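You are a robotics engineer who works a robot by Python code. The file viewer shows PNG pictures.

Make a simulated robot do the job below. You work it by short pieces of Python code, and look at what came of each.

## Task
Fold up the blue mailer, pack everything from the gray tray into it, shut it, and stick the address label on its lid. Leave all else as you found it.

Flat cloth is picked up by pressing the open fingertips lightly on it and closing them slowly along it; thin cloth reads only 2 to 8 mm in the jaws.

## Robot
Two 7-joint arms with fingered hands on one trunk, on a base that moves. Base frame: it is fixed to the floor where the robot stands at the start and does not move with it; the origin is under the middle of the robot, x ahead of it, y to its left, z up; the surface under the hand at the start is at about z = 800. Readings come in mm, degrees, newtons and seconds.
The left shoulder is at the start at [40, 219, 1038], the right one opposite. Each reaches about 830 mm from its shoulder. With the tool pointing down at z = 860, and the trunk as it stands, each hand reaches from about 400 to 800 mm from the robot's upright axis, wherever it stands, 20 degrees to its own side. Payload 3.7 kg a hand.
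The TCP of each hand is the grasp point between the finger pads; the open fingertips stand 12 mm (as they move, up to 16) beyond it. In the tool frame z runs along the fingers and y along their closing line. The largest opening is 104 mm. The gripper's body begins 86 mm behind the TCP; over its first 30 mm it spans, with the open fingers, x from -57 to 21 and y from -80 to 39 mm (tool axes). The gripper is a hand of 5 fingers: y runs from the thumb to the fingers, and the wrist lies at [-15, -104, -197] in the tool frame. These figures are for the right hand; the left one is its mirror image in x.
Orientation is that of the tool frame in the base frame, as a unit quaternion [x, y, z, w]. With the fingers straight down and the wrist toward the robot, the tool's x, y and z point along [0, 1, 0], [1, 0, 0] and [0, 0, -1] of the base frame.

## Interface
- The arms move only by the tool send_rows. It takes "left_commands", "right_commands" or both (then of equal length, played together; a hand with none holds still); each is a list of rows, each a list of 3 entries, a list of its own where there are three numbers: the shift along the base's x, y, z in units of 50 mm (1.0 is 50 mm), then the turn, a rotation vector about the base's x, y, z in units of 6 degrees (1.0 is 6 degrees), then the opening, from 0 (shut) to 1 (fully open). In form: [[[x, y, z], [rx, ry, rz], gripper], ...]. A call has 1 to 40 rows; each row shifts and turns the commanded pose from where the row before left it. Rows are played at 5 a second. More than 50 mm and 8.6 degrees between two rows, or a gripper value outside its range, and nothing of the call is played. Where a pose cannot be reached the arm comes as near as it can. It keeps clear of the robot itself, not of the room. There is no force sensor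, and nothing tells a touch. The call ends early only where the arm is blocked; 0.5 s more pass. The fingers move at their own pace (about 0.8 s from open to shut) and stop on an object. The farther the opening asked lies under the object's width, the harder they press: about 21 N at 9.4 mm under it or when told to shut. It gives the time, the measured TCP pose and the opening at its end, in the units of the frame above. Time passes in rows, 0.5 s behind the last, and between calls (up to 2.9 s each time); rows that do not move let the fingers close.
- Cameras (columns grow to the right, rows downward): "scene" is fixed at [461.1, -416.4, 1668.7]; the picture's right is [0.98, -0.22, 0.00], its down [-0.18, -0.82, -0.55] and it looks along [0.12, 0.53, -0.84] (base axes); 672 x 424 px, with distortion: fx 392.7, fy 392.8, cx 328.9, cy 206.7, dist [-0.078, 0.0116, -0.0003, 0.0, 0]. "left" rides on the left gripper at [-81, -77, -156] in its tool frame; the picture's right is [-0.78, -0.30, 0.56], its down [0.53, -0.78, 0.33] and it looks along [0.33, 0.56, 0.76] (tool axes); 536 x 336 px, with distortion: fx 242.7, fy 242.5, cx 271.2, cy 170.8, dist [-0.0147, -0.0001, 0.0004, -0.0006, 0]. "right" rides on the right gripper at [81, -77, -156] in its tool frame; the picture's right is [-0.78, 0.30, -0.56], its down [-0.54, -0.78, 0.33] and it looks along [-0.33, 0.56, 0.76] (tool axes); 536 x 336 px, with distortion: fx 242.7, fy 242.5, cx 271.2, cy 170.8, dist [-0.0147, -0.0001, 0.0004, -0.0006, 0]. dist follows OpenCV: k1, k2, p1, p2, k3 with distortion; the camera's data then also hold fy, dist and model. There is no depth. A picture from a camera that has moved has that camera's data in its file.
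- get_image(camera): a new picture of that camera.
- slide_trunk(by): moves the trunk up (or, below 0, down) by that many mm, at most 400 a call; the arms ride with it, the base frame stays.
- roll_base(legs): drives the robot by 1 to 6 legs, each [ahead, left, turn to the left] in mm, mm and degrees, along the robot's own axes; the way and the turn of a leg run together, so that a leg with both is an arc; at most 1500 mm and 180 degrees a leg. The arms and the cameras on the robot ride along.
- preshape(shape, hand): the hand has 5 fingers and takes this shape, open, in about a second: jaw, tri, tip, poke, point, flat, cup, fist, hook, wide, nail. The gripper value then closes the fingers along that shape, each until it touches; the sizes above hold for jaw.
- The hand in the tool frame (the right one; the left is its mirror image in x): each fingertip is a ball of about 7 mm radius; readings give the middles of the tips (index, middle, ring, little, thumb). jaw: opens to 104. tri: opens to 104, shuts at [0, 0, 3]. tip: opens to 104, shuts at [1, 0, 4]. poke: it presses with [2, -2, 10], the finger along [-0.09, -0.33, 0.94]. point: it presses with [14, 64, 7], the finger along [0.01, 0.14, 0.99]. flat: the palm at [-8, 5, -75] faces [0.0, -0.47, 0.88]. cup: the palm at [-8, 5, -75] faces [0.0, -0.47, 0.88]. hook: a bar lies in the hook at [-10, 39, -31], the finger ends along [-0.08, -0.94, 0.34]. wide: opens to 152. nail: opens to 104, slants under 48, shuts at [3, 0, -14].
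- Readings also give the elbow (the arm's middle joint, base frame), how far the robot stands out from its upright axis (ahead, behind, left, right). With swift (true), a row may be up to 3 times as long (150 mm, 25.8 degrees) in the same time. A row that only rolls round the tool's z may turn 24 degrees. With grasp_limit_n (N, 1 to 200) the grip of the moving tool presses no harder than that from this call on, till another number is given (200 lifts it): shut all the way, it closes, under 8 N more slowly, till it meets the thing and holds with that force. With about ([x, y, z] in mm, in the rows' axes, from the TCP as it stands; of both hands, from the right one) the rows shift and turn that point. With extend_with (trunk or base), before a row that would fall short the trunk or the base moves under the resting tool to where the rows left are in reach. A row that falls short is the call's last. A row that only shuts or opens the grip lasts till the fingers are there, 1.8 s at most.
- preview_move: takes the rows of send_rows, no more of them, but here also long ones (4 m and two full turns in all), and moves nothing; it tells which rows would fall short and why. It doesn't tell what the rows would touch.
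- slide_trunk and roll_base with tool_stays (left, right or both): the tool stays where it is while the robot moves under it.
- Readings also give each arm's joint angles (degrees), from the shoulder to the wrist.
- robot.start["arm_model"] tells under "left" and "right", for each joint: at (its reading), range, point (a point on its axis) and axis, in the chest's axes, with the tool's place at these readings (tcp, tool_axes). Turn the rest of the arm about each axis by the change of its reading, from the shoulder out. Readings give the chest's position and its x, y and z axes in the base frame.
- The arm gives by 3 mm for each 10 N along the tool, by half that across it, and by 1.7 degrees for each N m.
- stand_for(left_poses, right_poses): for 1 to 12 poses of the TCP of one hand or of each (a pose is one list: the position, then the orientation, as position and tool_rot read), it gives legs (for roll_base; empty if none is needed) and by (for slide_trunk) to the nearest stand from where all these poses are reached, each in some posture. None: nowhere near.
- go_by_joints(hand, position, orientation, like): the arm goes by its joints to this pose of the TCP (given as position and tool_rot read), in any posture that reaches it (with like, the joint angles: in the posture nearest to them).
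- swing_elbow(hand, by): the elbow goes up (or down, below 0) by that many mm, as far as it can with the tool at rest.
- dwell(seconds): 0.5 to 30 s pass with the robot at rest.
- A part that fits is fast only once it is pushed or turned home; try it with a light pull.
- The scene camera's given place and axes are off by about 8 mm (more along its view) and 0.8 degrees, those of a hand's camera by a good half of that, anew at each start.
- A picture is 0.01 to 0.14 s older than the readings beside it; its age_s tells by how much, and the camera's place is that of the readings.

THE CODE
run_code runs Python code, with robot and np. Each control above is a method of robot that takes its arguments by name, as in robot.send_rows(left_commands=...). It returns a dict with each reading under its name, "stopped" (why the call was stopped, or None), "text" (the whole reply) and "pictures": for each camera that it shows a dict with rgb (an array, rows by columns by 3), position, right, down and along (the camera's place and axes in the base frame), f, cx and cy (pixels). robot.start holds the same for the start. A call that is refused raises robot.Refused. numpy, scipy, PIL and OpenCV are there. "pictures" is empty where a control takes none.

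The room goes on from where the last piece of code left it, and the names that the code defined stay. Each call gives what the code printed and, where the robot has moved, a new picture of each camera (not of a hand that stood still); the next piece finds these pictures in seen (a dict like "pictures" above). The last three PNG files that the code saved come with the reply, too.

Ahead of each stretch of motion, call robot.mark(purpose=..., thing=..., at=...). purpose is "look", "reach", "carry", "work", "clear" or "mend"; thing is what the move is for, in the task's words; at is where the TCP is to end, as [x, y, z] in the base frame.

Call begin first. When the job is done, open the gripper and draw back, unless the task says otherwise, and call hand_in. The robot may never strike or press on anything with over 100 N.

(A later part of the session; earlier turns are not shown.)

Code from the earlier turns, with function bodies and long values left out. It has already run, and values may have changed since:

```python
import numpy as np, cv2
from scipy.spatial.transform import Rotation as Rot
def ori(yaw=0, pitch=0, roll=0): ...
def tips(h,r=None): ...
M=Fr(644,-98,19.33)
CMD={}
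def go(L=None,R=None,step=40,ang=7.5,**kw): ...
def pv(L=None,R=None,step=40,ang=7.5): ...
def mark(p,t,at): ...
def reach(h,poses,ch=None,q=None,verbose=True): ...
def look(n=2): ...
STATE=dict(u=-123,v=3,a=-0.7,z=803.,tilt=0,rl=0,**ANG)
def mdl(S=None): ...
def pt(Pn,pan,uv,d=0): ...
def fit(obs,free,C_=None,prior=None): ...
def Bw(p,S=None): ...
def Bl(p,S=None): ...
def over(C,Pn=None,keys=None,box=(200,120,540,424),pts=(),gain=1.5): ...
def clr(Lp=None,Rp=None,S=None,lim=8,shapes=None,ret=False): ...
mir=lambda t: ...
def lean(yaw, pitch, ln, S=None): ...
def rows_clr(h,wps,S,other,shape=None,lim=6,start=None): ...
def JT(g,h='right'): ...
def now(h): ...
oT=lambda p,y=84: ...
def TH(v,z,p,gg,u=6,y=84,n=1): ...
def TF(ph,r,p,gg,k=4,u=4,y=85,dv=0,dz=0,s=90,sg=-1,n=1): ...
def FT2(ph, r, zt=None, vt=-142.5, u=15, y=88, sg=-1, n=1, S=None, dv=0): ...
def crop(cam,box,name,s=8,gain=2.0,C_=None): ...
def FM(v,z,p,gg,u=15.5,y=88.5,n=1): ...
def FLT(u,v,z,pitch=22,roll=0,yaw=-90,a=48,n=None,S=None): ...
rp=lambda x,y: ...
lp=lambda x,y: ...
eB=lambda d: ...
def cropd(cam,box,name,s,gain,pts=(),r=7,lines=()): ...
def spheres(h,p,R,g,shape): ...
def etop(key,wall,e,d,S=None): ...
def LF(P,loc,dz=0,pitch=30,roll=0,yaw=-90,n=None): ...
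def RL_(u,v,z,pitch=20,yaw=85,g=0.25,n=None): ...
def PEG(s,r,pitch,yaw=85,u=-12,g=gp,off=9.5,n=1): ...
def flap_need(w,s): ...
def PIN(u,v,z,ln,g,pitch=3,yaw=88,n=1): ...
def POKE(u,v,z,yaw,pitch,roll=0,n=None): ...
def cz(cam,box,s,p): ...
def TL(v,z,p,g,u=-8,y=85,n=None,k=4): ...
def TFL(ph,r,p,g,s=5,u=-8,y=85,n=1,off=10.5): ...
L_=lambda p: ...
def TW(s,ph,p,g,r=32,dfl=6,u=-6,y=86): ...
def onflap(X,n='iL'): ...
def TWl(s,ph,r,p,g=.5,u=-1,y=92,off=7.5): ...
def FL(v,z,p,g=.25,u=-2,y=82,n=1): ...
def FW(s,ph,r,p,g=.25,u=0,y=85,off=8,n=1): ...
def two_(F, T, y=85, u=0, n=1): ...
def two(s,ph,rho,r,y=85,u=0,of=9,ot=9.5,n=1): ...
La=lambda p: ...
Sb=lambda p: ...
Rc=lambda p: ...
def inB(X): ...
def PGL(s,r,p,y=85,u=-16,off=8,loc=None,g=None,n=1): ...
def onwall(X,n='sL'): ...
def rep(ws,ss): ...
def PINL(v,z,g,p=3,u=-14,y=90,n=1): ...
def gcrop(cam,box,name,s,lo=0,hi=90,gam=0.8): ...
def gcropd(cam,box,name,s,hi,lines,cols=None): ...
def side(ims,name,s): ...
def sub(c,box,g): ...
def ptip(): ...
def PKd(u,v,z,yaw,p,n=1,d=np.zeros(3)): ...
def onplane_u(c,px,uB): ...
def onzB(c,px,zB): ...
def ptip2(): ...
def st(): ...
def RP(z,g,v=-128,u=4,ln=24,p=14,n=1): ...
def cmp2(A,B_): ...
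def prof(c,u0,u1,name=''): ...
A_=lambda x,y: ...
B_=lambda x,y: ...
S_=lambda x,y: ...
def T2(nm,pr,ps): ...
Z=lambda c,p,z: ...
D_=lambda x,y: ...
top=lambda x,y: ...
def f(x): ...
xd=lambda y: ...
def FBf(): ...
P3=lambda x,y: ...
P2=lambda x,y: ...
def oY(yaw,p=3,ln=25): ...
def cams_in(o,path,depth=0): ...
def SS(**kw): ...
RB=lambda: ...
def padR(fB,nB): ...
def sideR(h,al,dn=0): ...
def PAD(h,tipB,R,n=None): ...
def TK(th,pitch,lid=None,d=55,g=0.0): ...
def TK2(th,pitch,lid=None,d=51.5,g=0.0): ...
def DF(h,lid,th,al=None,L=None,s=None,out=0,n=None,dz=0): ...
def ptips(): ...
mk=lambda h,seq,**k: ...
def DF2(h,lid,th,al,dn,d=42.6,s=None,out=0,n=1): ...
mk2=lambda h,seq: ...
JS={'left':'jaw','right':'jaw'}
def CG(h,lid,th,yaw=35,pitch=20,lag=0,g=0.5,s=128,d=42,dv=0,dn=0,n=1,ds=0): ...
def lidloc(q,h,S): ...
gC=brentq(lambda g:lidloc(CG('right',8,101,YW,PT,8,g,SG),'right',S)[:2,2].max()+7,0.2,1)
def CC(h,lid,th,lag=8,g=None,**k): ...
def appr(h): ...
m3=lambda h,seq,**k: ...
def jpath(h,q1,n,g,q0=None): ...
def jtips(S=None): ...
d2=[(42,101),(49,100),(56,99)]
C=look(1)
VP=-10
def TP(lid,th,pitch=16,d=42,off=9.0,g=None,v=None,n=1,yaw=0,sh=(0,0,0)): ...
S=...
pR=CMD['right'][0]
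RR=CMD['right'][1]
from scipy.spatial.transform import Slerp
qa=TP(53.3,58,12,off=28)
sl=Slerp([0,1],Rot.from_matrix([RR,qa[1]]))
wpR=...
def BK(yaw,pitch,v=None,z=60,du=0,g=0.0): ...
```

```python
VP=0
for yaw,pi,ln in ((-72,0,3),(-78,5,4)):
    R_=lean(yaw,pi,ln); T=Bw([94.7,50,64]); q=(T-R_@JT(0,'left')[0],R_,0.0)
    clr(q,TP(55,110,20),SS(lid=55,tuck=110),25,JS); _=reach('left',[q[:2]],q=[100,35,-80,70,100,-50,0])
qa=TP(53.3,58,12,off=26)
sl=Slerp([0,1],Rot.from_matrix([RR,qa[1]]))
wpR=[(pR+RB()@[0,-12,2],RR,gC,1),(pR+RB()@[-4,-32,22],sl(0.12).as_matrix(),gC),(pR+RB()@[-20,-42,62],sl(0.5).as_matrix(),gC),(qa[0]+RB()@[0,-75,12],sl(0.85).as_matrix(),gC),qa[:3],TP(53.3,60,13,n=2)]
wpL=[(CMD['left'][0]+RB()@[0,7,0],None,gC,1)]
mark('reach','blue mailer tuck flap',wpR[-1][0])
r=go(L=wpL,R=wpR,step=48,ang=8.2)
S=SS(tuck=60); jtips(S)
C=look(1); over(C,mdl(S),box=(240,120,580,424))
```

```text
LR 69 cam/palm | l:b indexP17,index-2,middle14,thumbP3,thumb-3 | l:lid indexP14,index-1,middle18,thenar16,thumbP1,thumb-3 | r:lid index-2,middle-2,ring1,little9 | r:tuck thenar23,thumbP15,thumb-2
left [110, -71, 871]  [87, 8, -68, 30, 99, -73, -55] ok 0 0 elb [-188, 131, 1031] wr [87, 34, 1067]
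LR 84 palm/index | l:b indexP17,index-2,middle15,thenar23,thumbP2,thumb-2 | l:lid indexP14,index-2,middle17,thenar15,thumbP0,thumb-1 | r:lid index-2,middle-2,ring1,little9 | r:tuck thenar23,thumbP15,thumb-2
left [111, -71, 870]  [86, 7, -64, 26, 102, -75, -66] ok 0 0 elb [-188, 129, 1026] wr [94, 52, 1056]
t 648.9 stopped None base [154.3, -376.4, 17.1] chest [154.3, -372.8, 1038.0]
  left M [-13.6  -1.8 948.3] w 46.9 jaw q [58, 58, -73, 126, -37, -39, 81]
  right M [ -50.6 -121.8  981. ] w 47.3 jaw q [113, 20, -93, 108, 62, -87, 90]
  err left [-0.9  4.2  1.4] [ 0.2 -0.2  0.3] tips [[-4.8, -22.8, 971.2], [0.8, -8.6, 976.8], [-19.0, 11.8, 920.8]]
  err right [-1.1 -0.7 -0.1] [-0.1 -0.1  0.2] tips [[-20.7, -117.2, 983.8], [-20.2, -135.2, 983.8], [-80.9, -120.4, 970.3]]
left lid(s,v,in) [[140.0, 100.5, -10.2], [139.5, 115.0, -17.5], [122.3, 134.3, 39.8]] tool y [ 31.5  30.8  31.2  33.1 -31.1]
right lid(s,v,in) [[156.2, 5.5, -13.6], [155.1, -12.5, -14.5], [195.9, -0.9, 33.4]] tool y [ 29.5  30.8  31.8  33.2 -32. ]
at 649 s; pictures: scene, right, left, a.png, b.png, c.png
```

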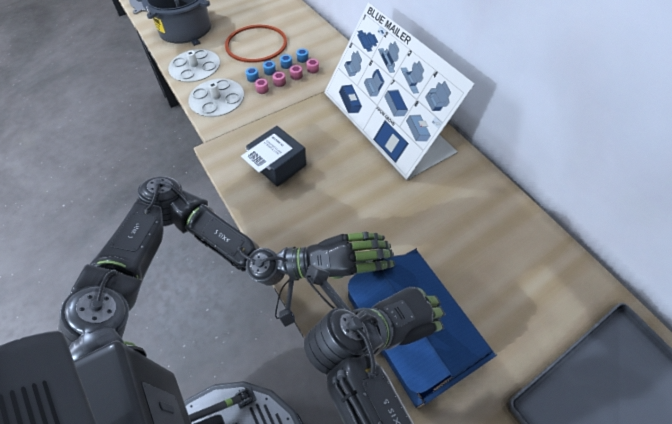

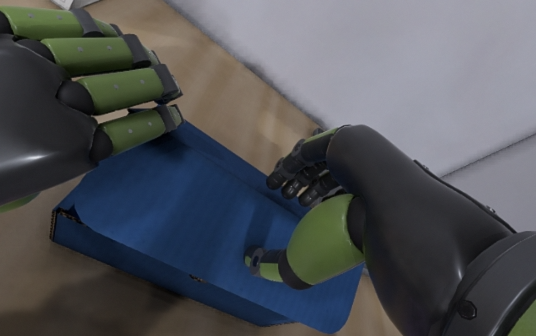

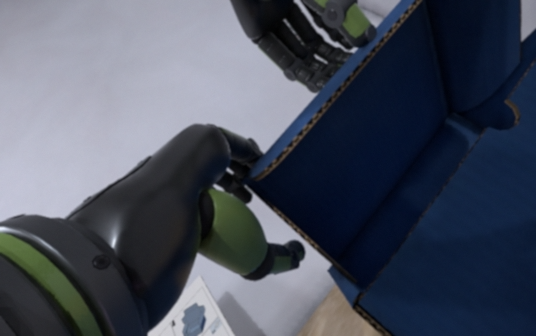

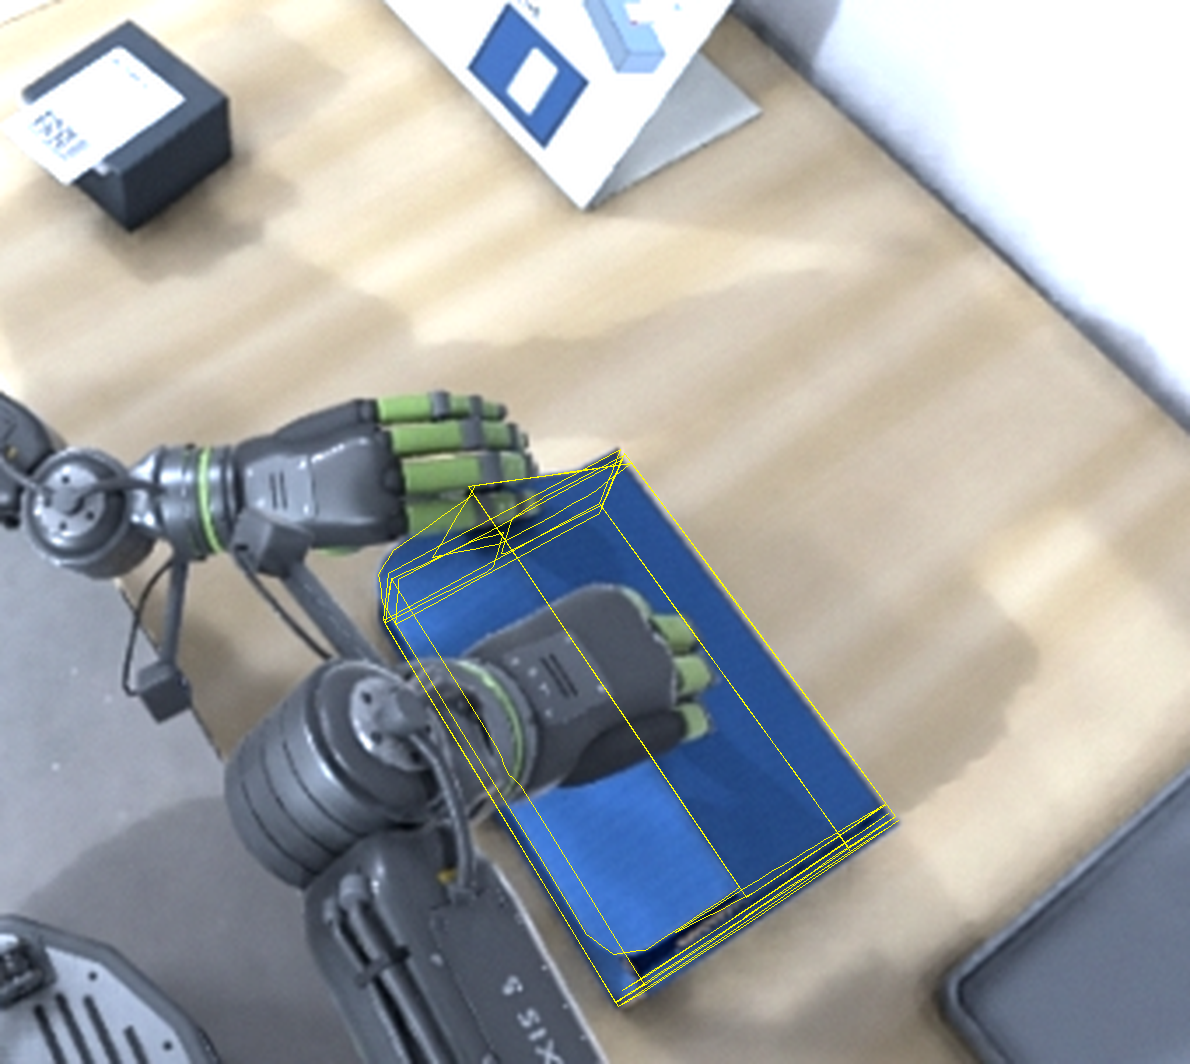

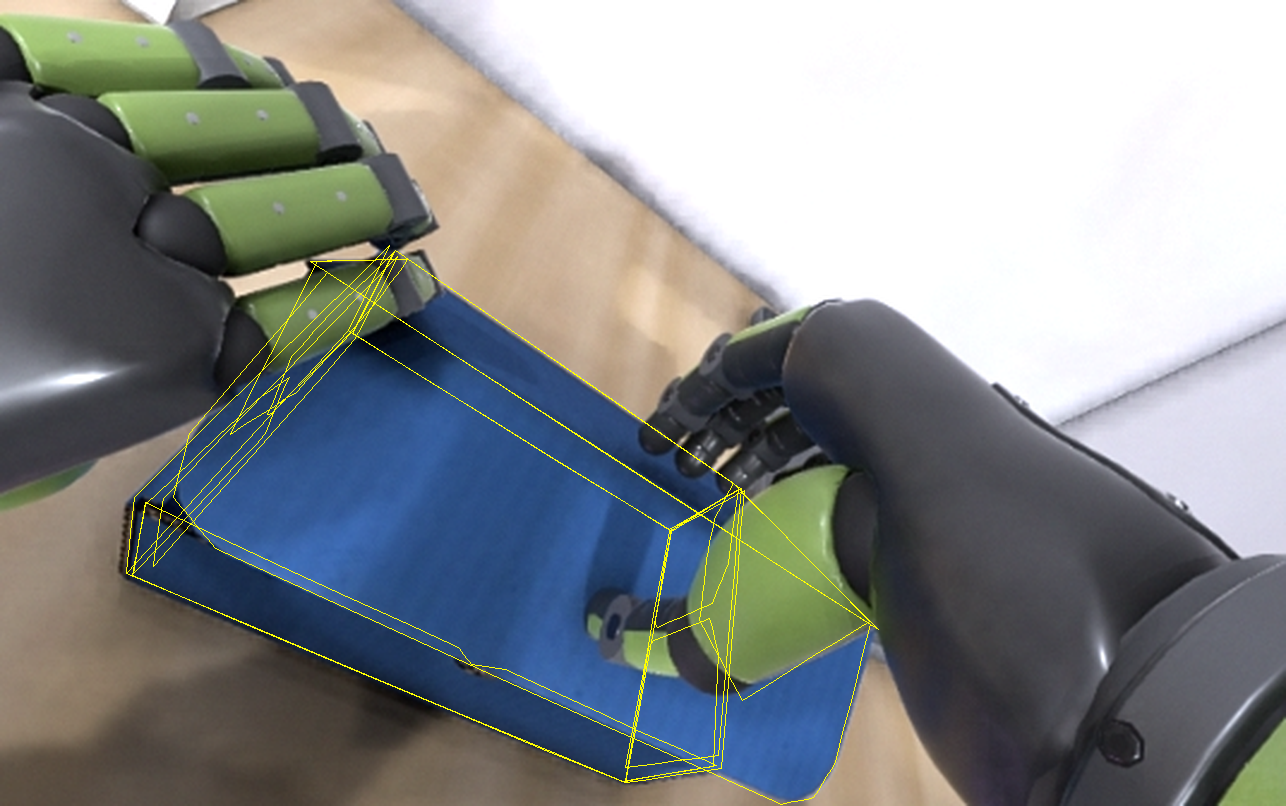

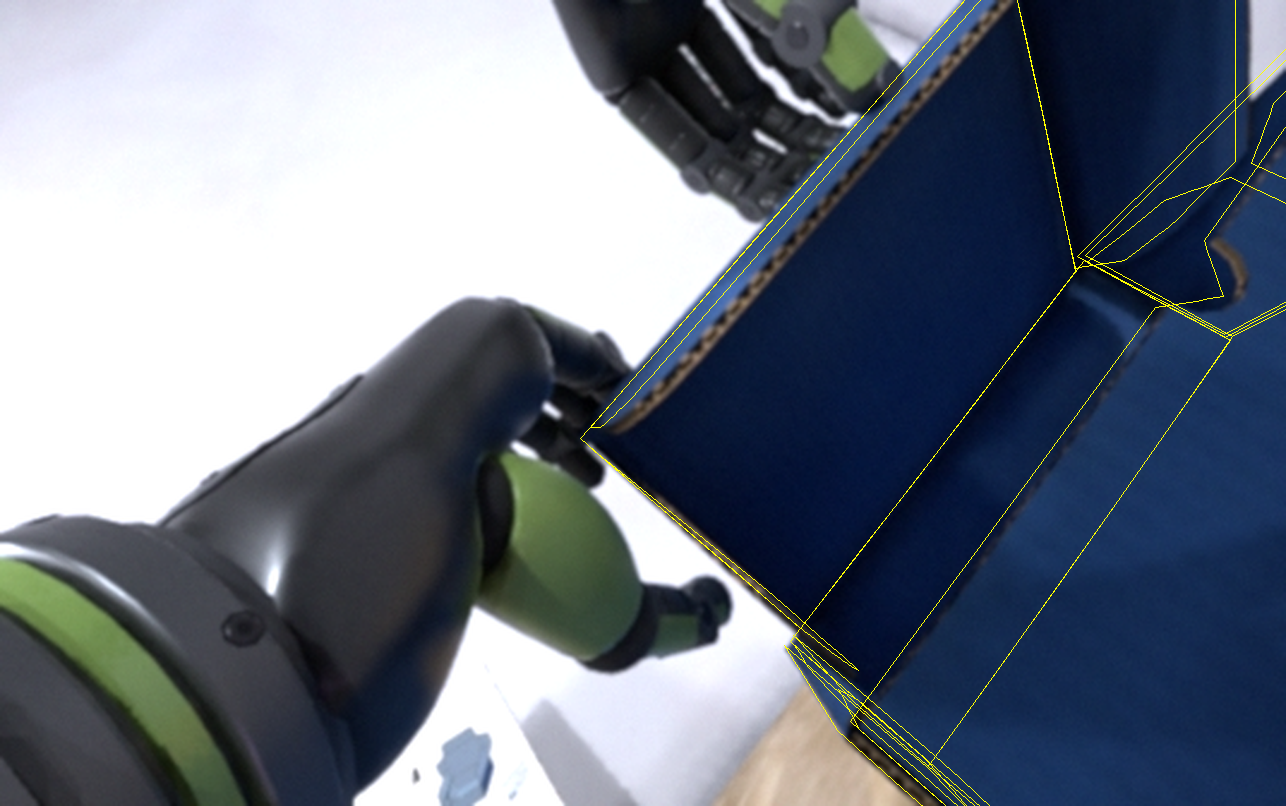

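```python
STATE.update(tuck=63,dL=90,dR=90)
RK=lean(-74,0,3)
def BKp(du,z=66,v=50,g=0.0,n=None):
    T=Bw([95.5+du,v,z]); p=T-RK@JT(0,'left')[0]
    return (p,RK,g) if n is None else (p,RK,g,n)
pL=CMD['left'][0]; RL=CMD['left'][1]; sl=Slerp([0,1],Rot.from_matrix([RL,RK]))
wpL=[(pL+RB()@[0,22,4],RL,gC,1),(pL+RB()@[25,62,8],sl(0.2).as_matrix(),gC),(Bw([75,175,150]),sl(0.62).as_matrix(),0.15),(Bw([112,100,125]),sl(0.92).as_matrix(),0.0),BKp(14,85,55),BKp(4,66,50)]
rows_clr('left',wpL,STATE,CMD['right'],lim=14)
pv(L=wpL,step=48,ang=8.2)
```

```text
0 l:lid indexP7,index2 | l:tuck indexP8,index5 | l:dL index5
1 
2 
3 
4 
5 
6 
7 
8 
9 
10 
11 
12 
13 l:b index3,thumbP7,thumb3 | l:lid index4,thumbP6,thumb3
13 left hand would fall short: row 12 (row 12: the arm is stretched; short by 15.0 mm and 2.0 degrees; another posture of the arm reaches the last pose; with extend_with the robot looks for a place from which the rows are in reach)
left fingertips at the last pose, as now bent (base frame): [[787.0, -156.0, 869.0], [802.0, -147.0, 870.0], [815.0, -139.0, 875.0], [829.0, -132.0, 888.0], [759.0, -100.0, 869.0]]
at 649 s; pictures: scene
```

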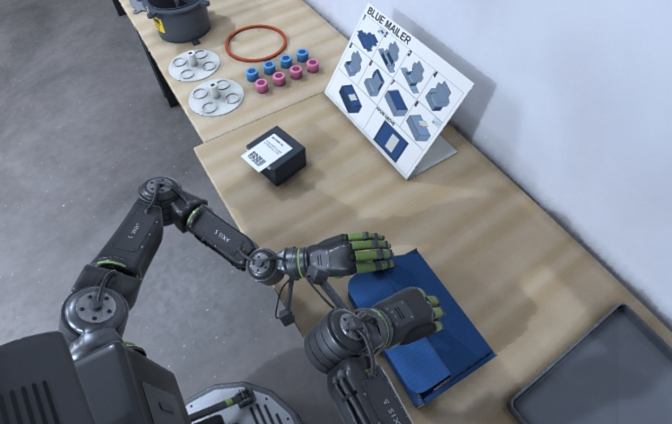

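```python
RK=lean(-68,0,9)
def BKp(du,z=66,v=56,g=0.0,n=None):
    T=Bw([100+du,v,z]); p=T-RK@JT(0,'left')[0]
    return (p,RK,g) if n is None else (p,RK,g,n)
for du in (0,3): clr(BKp(du),TP(55,110,20),SS(lid=55,tuck=110),25,JS)
clr(BKp(0),TP(70,110,35),SS(lid=70,tuck=110),25,JS)
sl=Slerp([0,1],Rot.from_matrix([RL,RK]))
wpL=[(pL+RB()@[0,22,4],RL,gC,1),(pL+RB()@[25,62,8],sl(0.2).as_matrix(),gC),(Bw([75,175,145]),sl(0.6).as_matrix(),0.1),(Bw([112,105,112]),sl(0.88).as_matrix(),0.0),BKp(10,78,66),BKp(3,66,56)]
rows_clr('left',wpL,STATE,CMD['right'],lim=14)
pv(L=wpL,step=48,ang=8.2)
```

```text
LR 66 cam/palm | l:b indexP20,index3,middle19,thumbP5,thumb-0 | l:lid indexP17,index4,middle21,thenar15,thumbP3,thumb-0,cam16 | l:tuck cam19 | l:dL cam22 | r:lid index-2,middle-2,ring1,little9 | r:tuck thenar23,thumbP15,thumb-2
LR 66 cam/palm | l:b indexP21,index6,middle22,thumbP6,thumb2 | l:lid indexP19,index7,middle24,thenar17,thumbP4,thumb2,cam18 | l:tuck cam21 | l:dL cam24 | r:lid index-2,middle-2,ring1,little9 | r:tuck thenar23,thumbP15,thumb-2
LR 75 cam/indexP | l:b indexP20,index3,middle19,thumbP5,thumb-0 | l:lid indexP18,index4,middle22,thenar20,thumbP3,thumb0 | r:f thumbP24,thumb13 | r:lid index-2,middle-2,ring1,little9 | r:tuck thenar23,thumbP15,thumb-2
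0 l:lid indexP7,index2 | l:tuck indexP8,index5 | l:dL index5
1 
2 
3 
4 
5 
6 
7 
8 
9 
10 
11 l:b index13,thumb13 | l:lid thumb13
12 l:b index6,thumbP6,thumb2 | l:lid index7,thumbP4,thumb2,cam13
12 every row is in reach
left fingertips at the last pose, as now bent (base frame): [[791.0, -148.0, 870.0], [804.0, -138.0, 872.0], [816.0, -128.0, 879.0], [828.0, -120.0, 893.0], [758.0, -95.0, 868.0]]
at 649 s; pictures: scene
```

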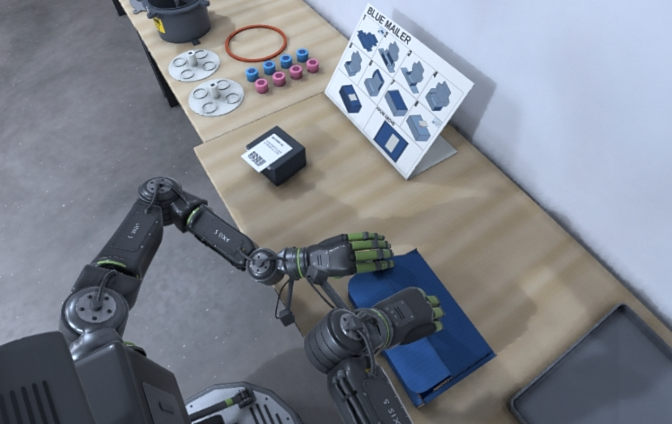

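```python
mark('reach','blue mailer back wall',BKp(1)[0])
r=go(L=wpL[:-1]+[BKp(1.5,66,56,n=2)],step=48,ang=8.2,grasp_limit_n=20)
print(Bl(M.l(tips('left'))).round(1)); jtips()
C=look(1); over(C,box=(240,120,580,424))
```

```text
t 652.0 stopped None base [154.3, -376.4, 17.1] chest [155.3, -373.2, 1038.6]
  left M [114.7 -63.9 872.9] w 0.2 jaw q [111, 9, -141, 48, -8, 44, 112]
  right M [ -51.8 -124.1  982.8] w 47.9 jaw q [113, 20, -93, 108, 62, -87, 90]
  err left [-1.4  1.2 -0. ] [ 0.2 -0.1  0. ] tips [[110.6, -70.6, 867.8], [127.2, -62.0, 871.3], [115.6, -62.6, 872.2]]
[[ 98.5  59.   65.3]
 [114.7  68.5  68.8]
 [128.2  72.6  73.3]
 [142.3  76.5  88.2]
 [103.1  67.3  69.7]]
left lid(s,v,in) [[-16.3, 59.0, 1.0], [-27.0, 68.5, -11.5], [-17.3, 67.3, -5.2]] tool y [ 4.7  2.1  3.5  6.  -1. ]
right lid(s,v,in) [[158.1, 3.1, -14.4], [157.0, -14.9, -15.2], [198.3, -2.8, 33.0]] tool y [ 29.5  30.8  31.8  33.2 -32.6]
at 652 s; pictures: scene, left, a.png, b.png, c.png
```

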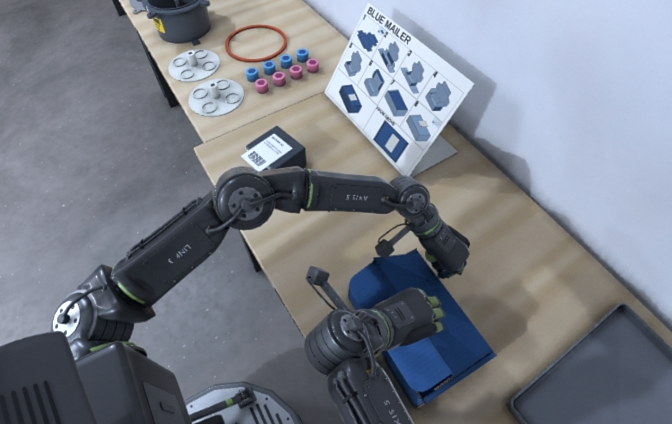

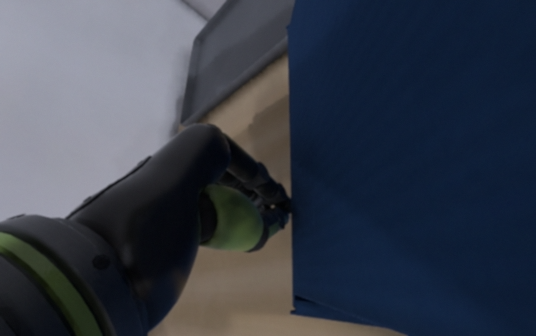

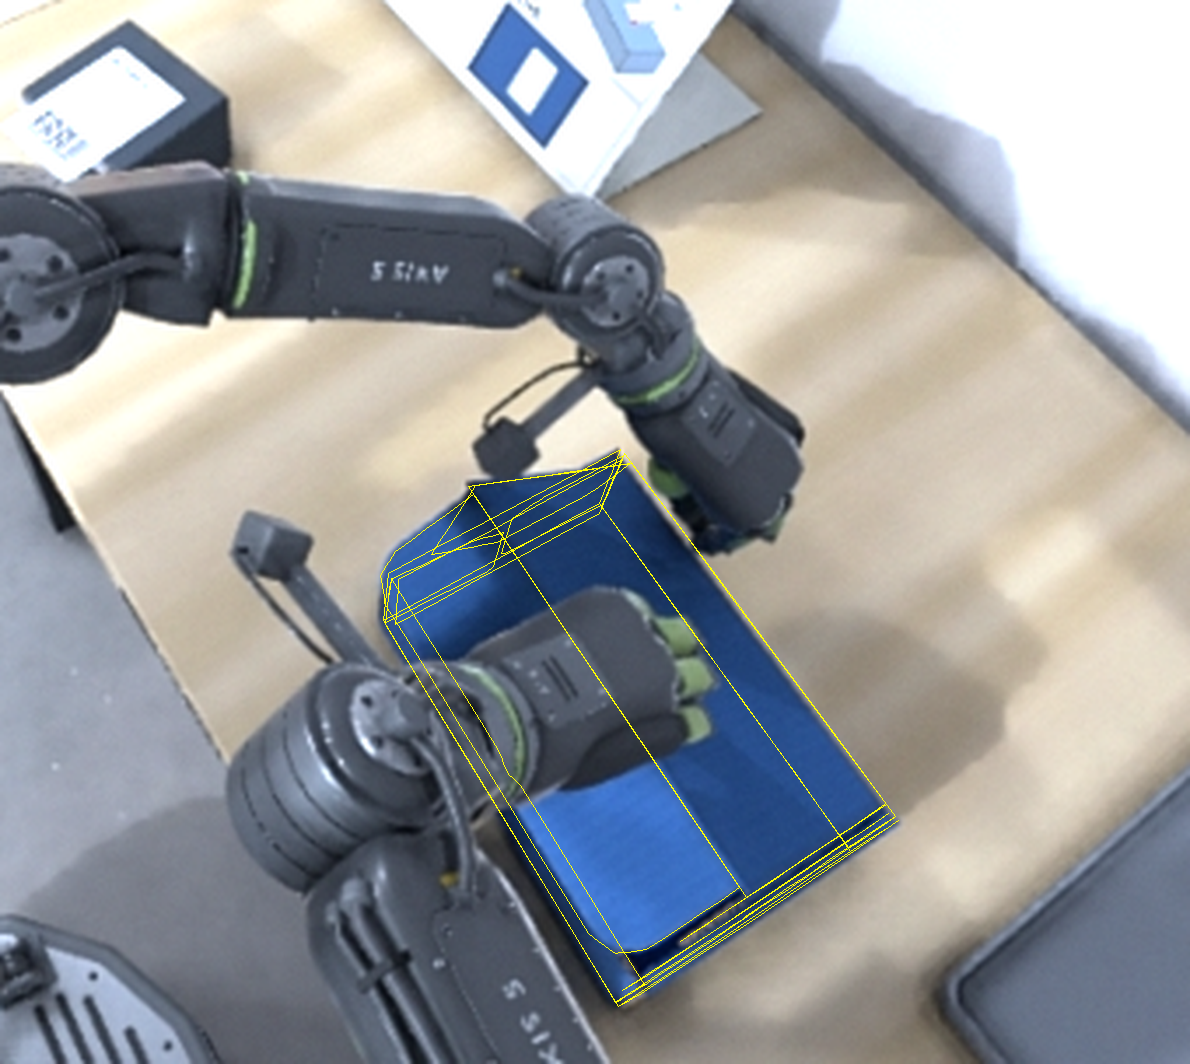

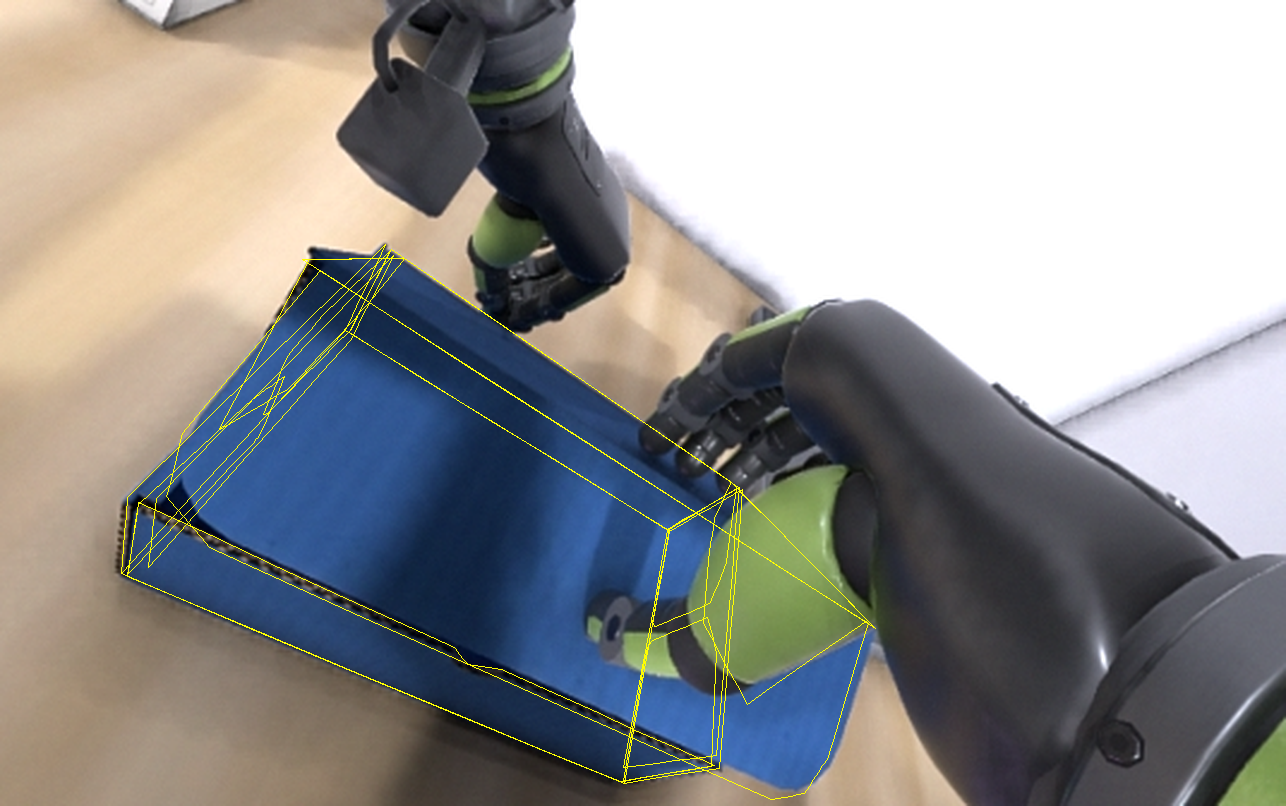

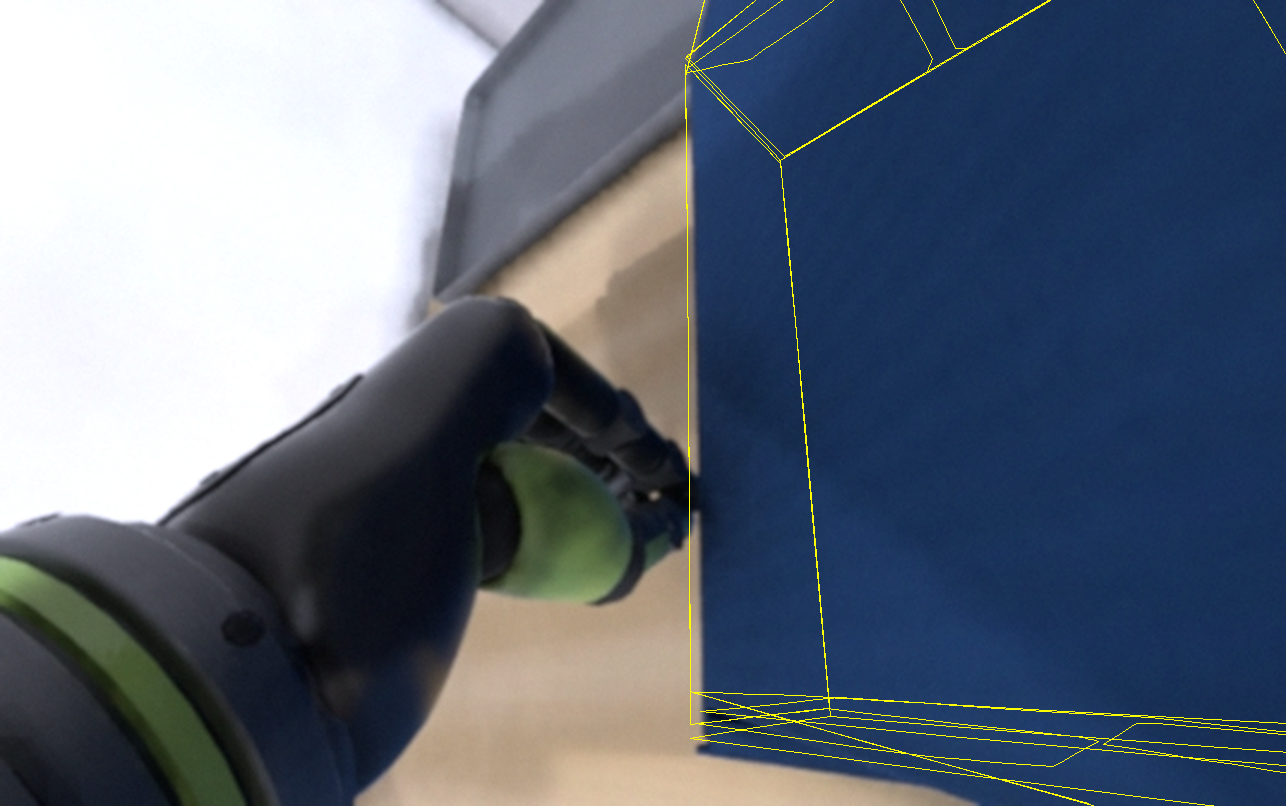

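```python
mark('work','blue mailer tuck flap',TP(54,110,20)[0])
wpR=[TP(53.3,69,15),TP(53.3,79,17,sh=(1,0,0)),TP(53.5,89,18.5,sh=(2,0,0)),TP(54,99,19.5,sh=(3,0,0)),TP(54,110,20,sh=(3,0,0))]
r=go(L=[BKp(-3,66,56,n=2)],R=wpR)
S=SS(lid=54,tuck=108); print(Bl(M.l(tips('left'))).round(1)); jtips(S)
C=look(1); over(C,mdl(S),box=(240,120,580,424))
```

```text
t 653.5 stopped None base [154.3, -376.4, 17.1] chest [154.9, -373.0, 1037.2]
  left M [111.3 -62.1 873.1] w 0.2 jaw q [111, 11, -139, 50, -10, 43, 113]
  right M [ -28.9 -123.1  953.7] w 48.6 jaw q [110, 20, -99, 110, 50, -84, 96]
  err left [-0.3  2.8  0.2] [ 0.2 -0.2  0. ] tips [[107.2, -68.7, 868.0], [122.7, -60.5, 871.6], [112.2, -60.8, 872.4]]
  err right [-1.4 -0.8  0.3] [-0.1  0.1  0.3] tips [[1.9, -118.6, 960.8], [0.9, -136.4, 960.2], [-58.5, -121.9, 940.5]]
[[ 95.1  60.7  65.5]
 [110.1  69.7  69.1]
 [124.7  74.3  73.6]
 [138.8  78.1  88.4]
 [ 99.6  68.9  69.9]]
left lid(s,v,in) [[-13.4, 60.7, 3.1], [-23.4, 69.7, -8.7], [-14.4, 68.9, -3.1]] tool y [ 4.7  2.1  3.5  6.  -1. ]
right lid(s,v,in) [[124.2, 5.2, -10.5], [123.8, -12.6, -10.0], [160.5, -1.2, 41.6]] tool y [ 31.1  30.8  31.8  33.2 -32.4]
at 653 s; pictures: scene, right, left, a.png, b.png, c.png
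```

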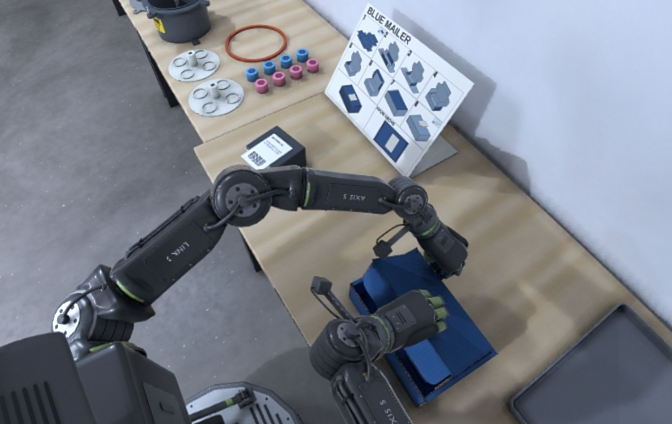

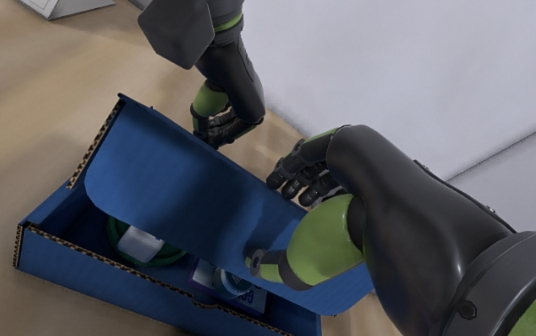

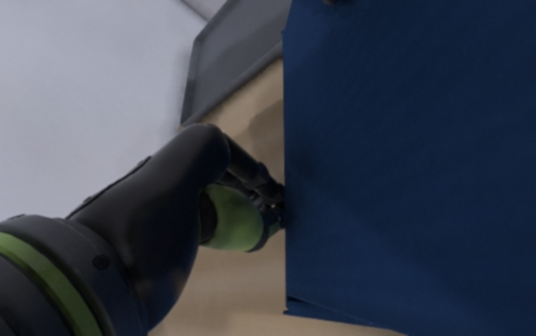

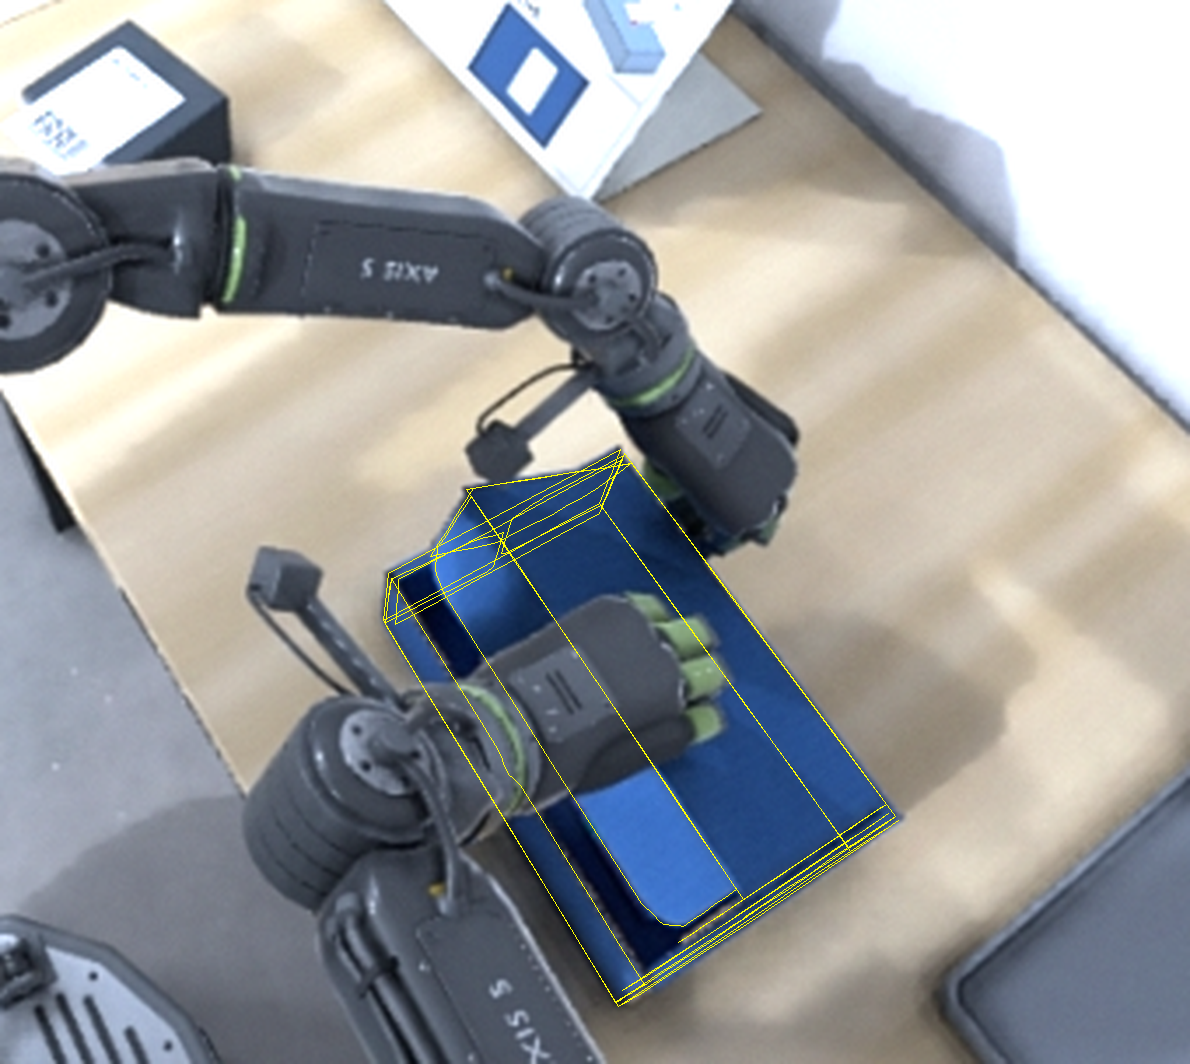

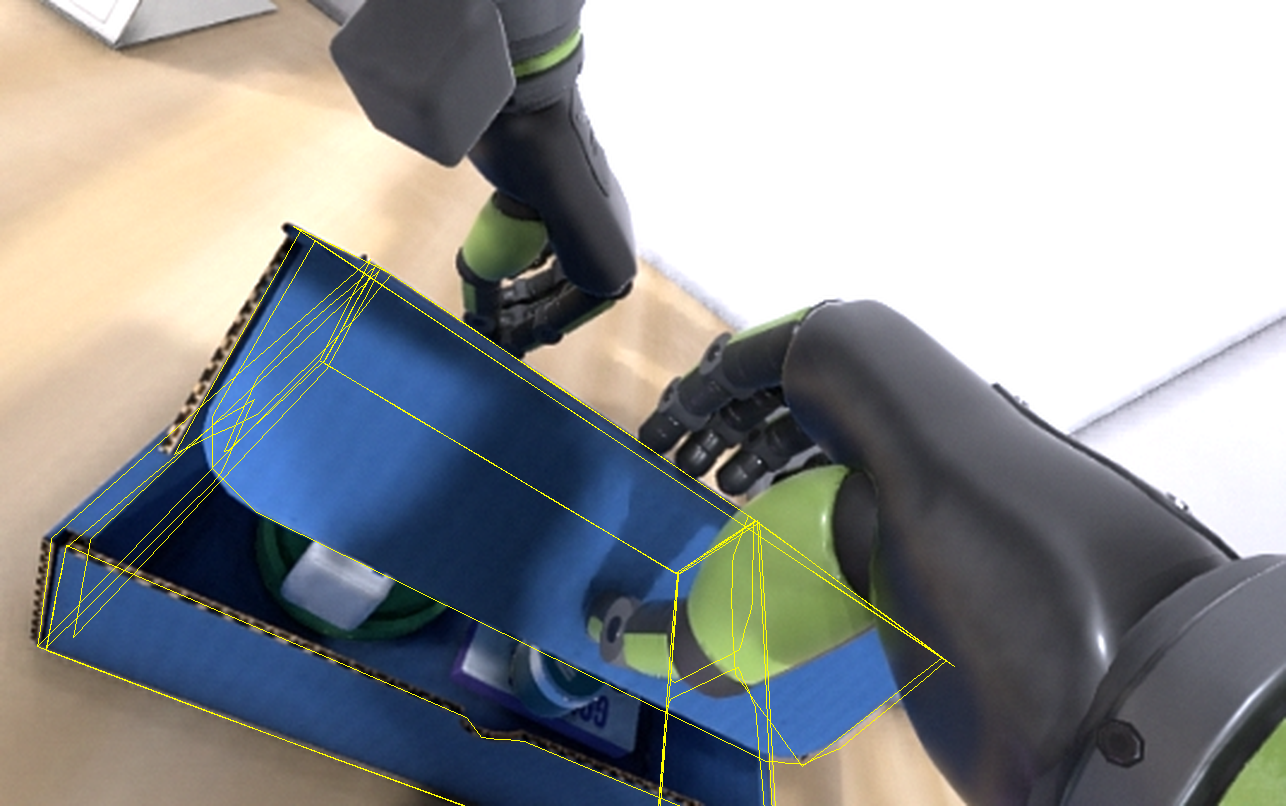

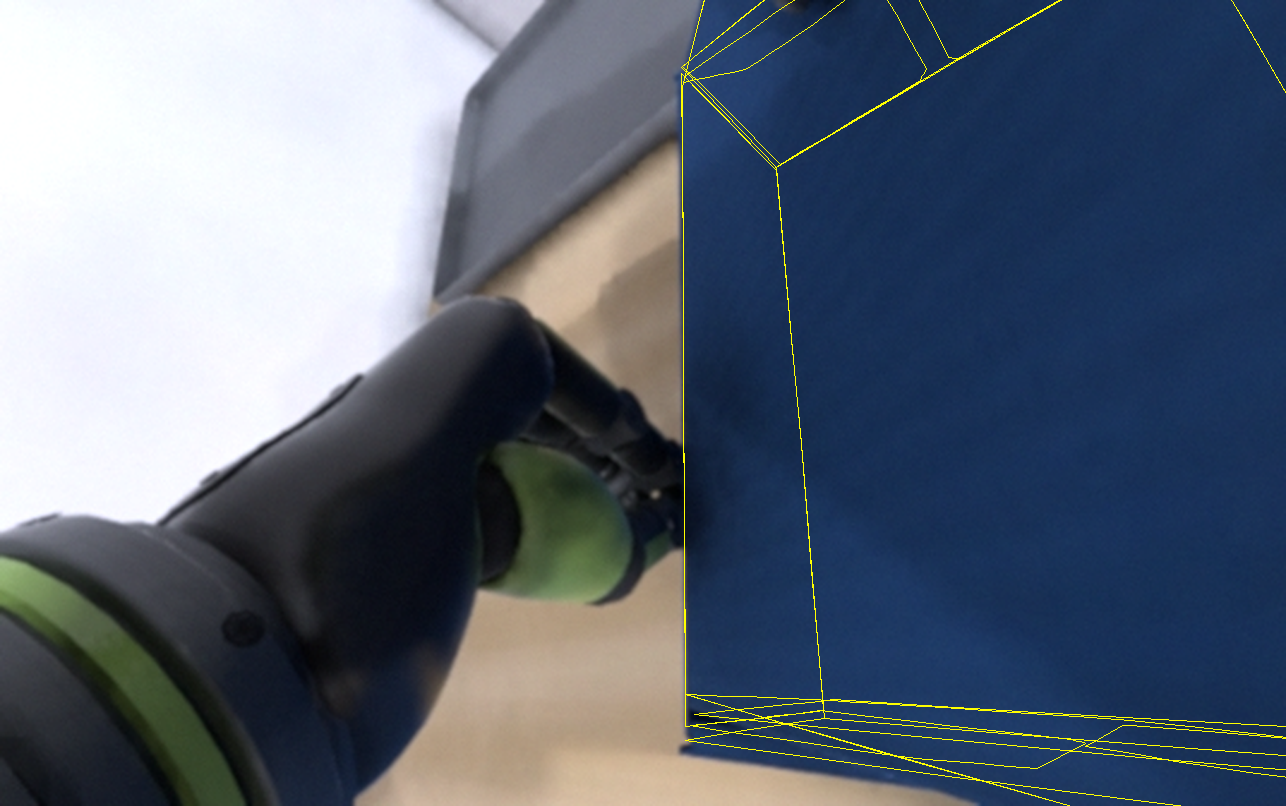

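```python
wpR=[TP(58,112,24,sh=(3,0,0)),TP(62,112,27.5,sh=(3,0,0)),TP(66,111,31,sh=(3,0,0)),TP(70,110,34.5,sh=(3,0,0))]
mark('work','blue mailer lid',wpR[-1][0])
r=go(R=wpR)
S=SS(lid=70,tuck=108); jtips(S)
C=look(1); over(C,mdl(S),box=(240,120,580,424))
```

```text
t 654.8 stopped None base [154.4, -376.4, 17.1] chest [155.3, -373.0, 1037.6]
  left M [112.  -63.7 874.6] w 0.2 jaw q [111, 11, -139, 50, -10, 43, 113]
  right M [ -43.9 -123.   914.1] w 48.6 jaw q [106, 17, -109, 120, 27, -93, 111]
  err right [-1.2 -1.5 -1.1] [-0.2  0.3  0.3] tips [[-15.8, -118.4, 928.5], [-15.9, -135.2, 928.9], [-69.0, -121.8, 893.6]]
left lid(s,v,in) [[-8.5, 60.1, 6.7], [-25.1, 67.1, -3.5], [-15.2, 65.3, 0.1]] tool y [2.2 3.  3.5 6.  0.8]
right lid(s,v,in) [[121.8, 4.5, -7.9], [121.2, -12.3, -8.5], [159.1, -1.7, 43.3]] tool y [ 31.1  31.9  31.8  33.2 -32.3]
at 655 s; pictures: scene, right, a.png, b.png, c.png
```

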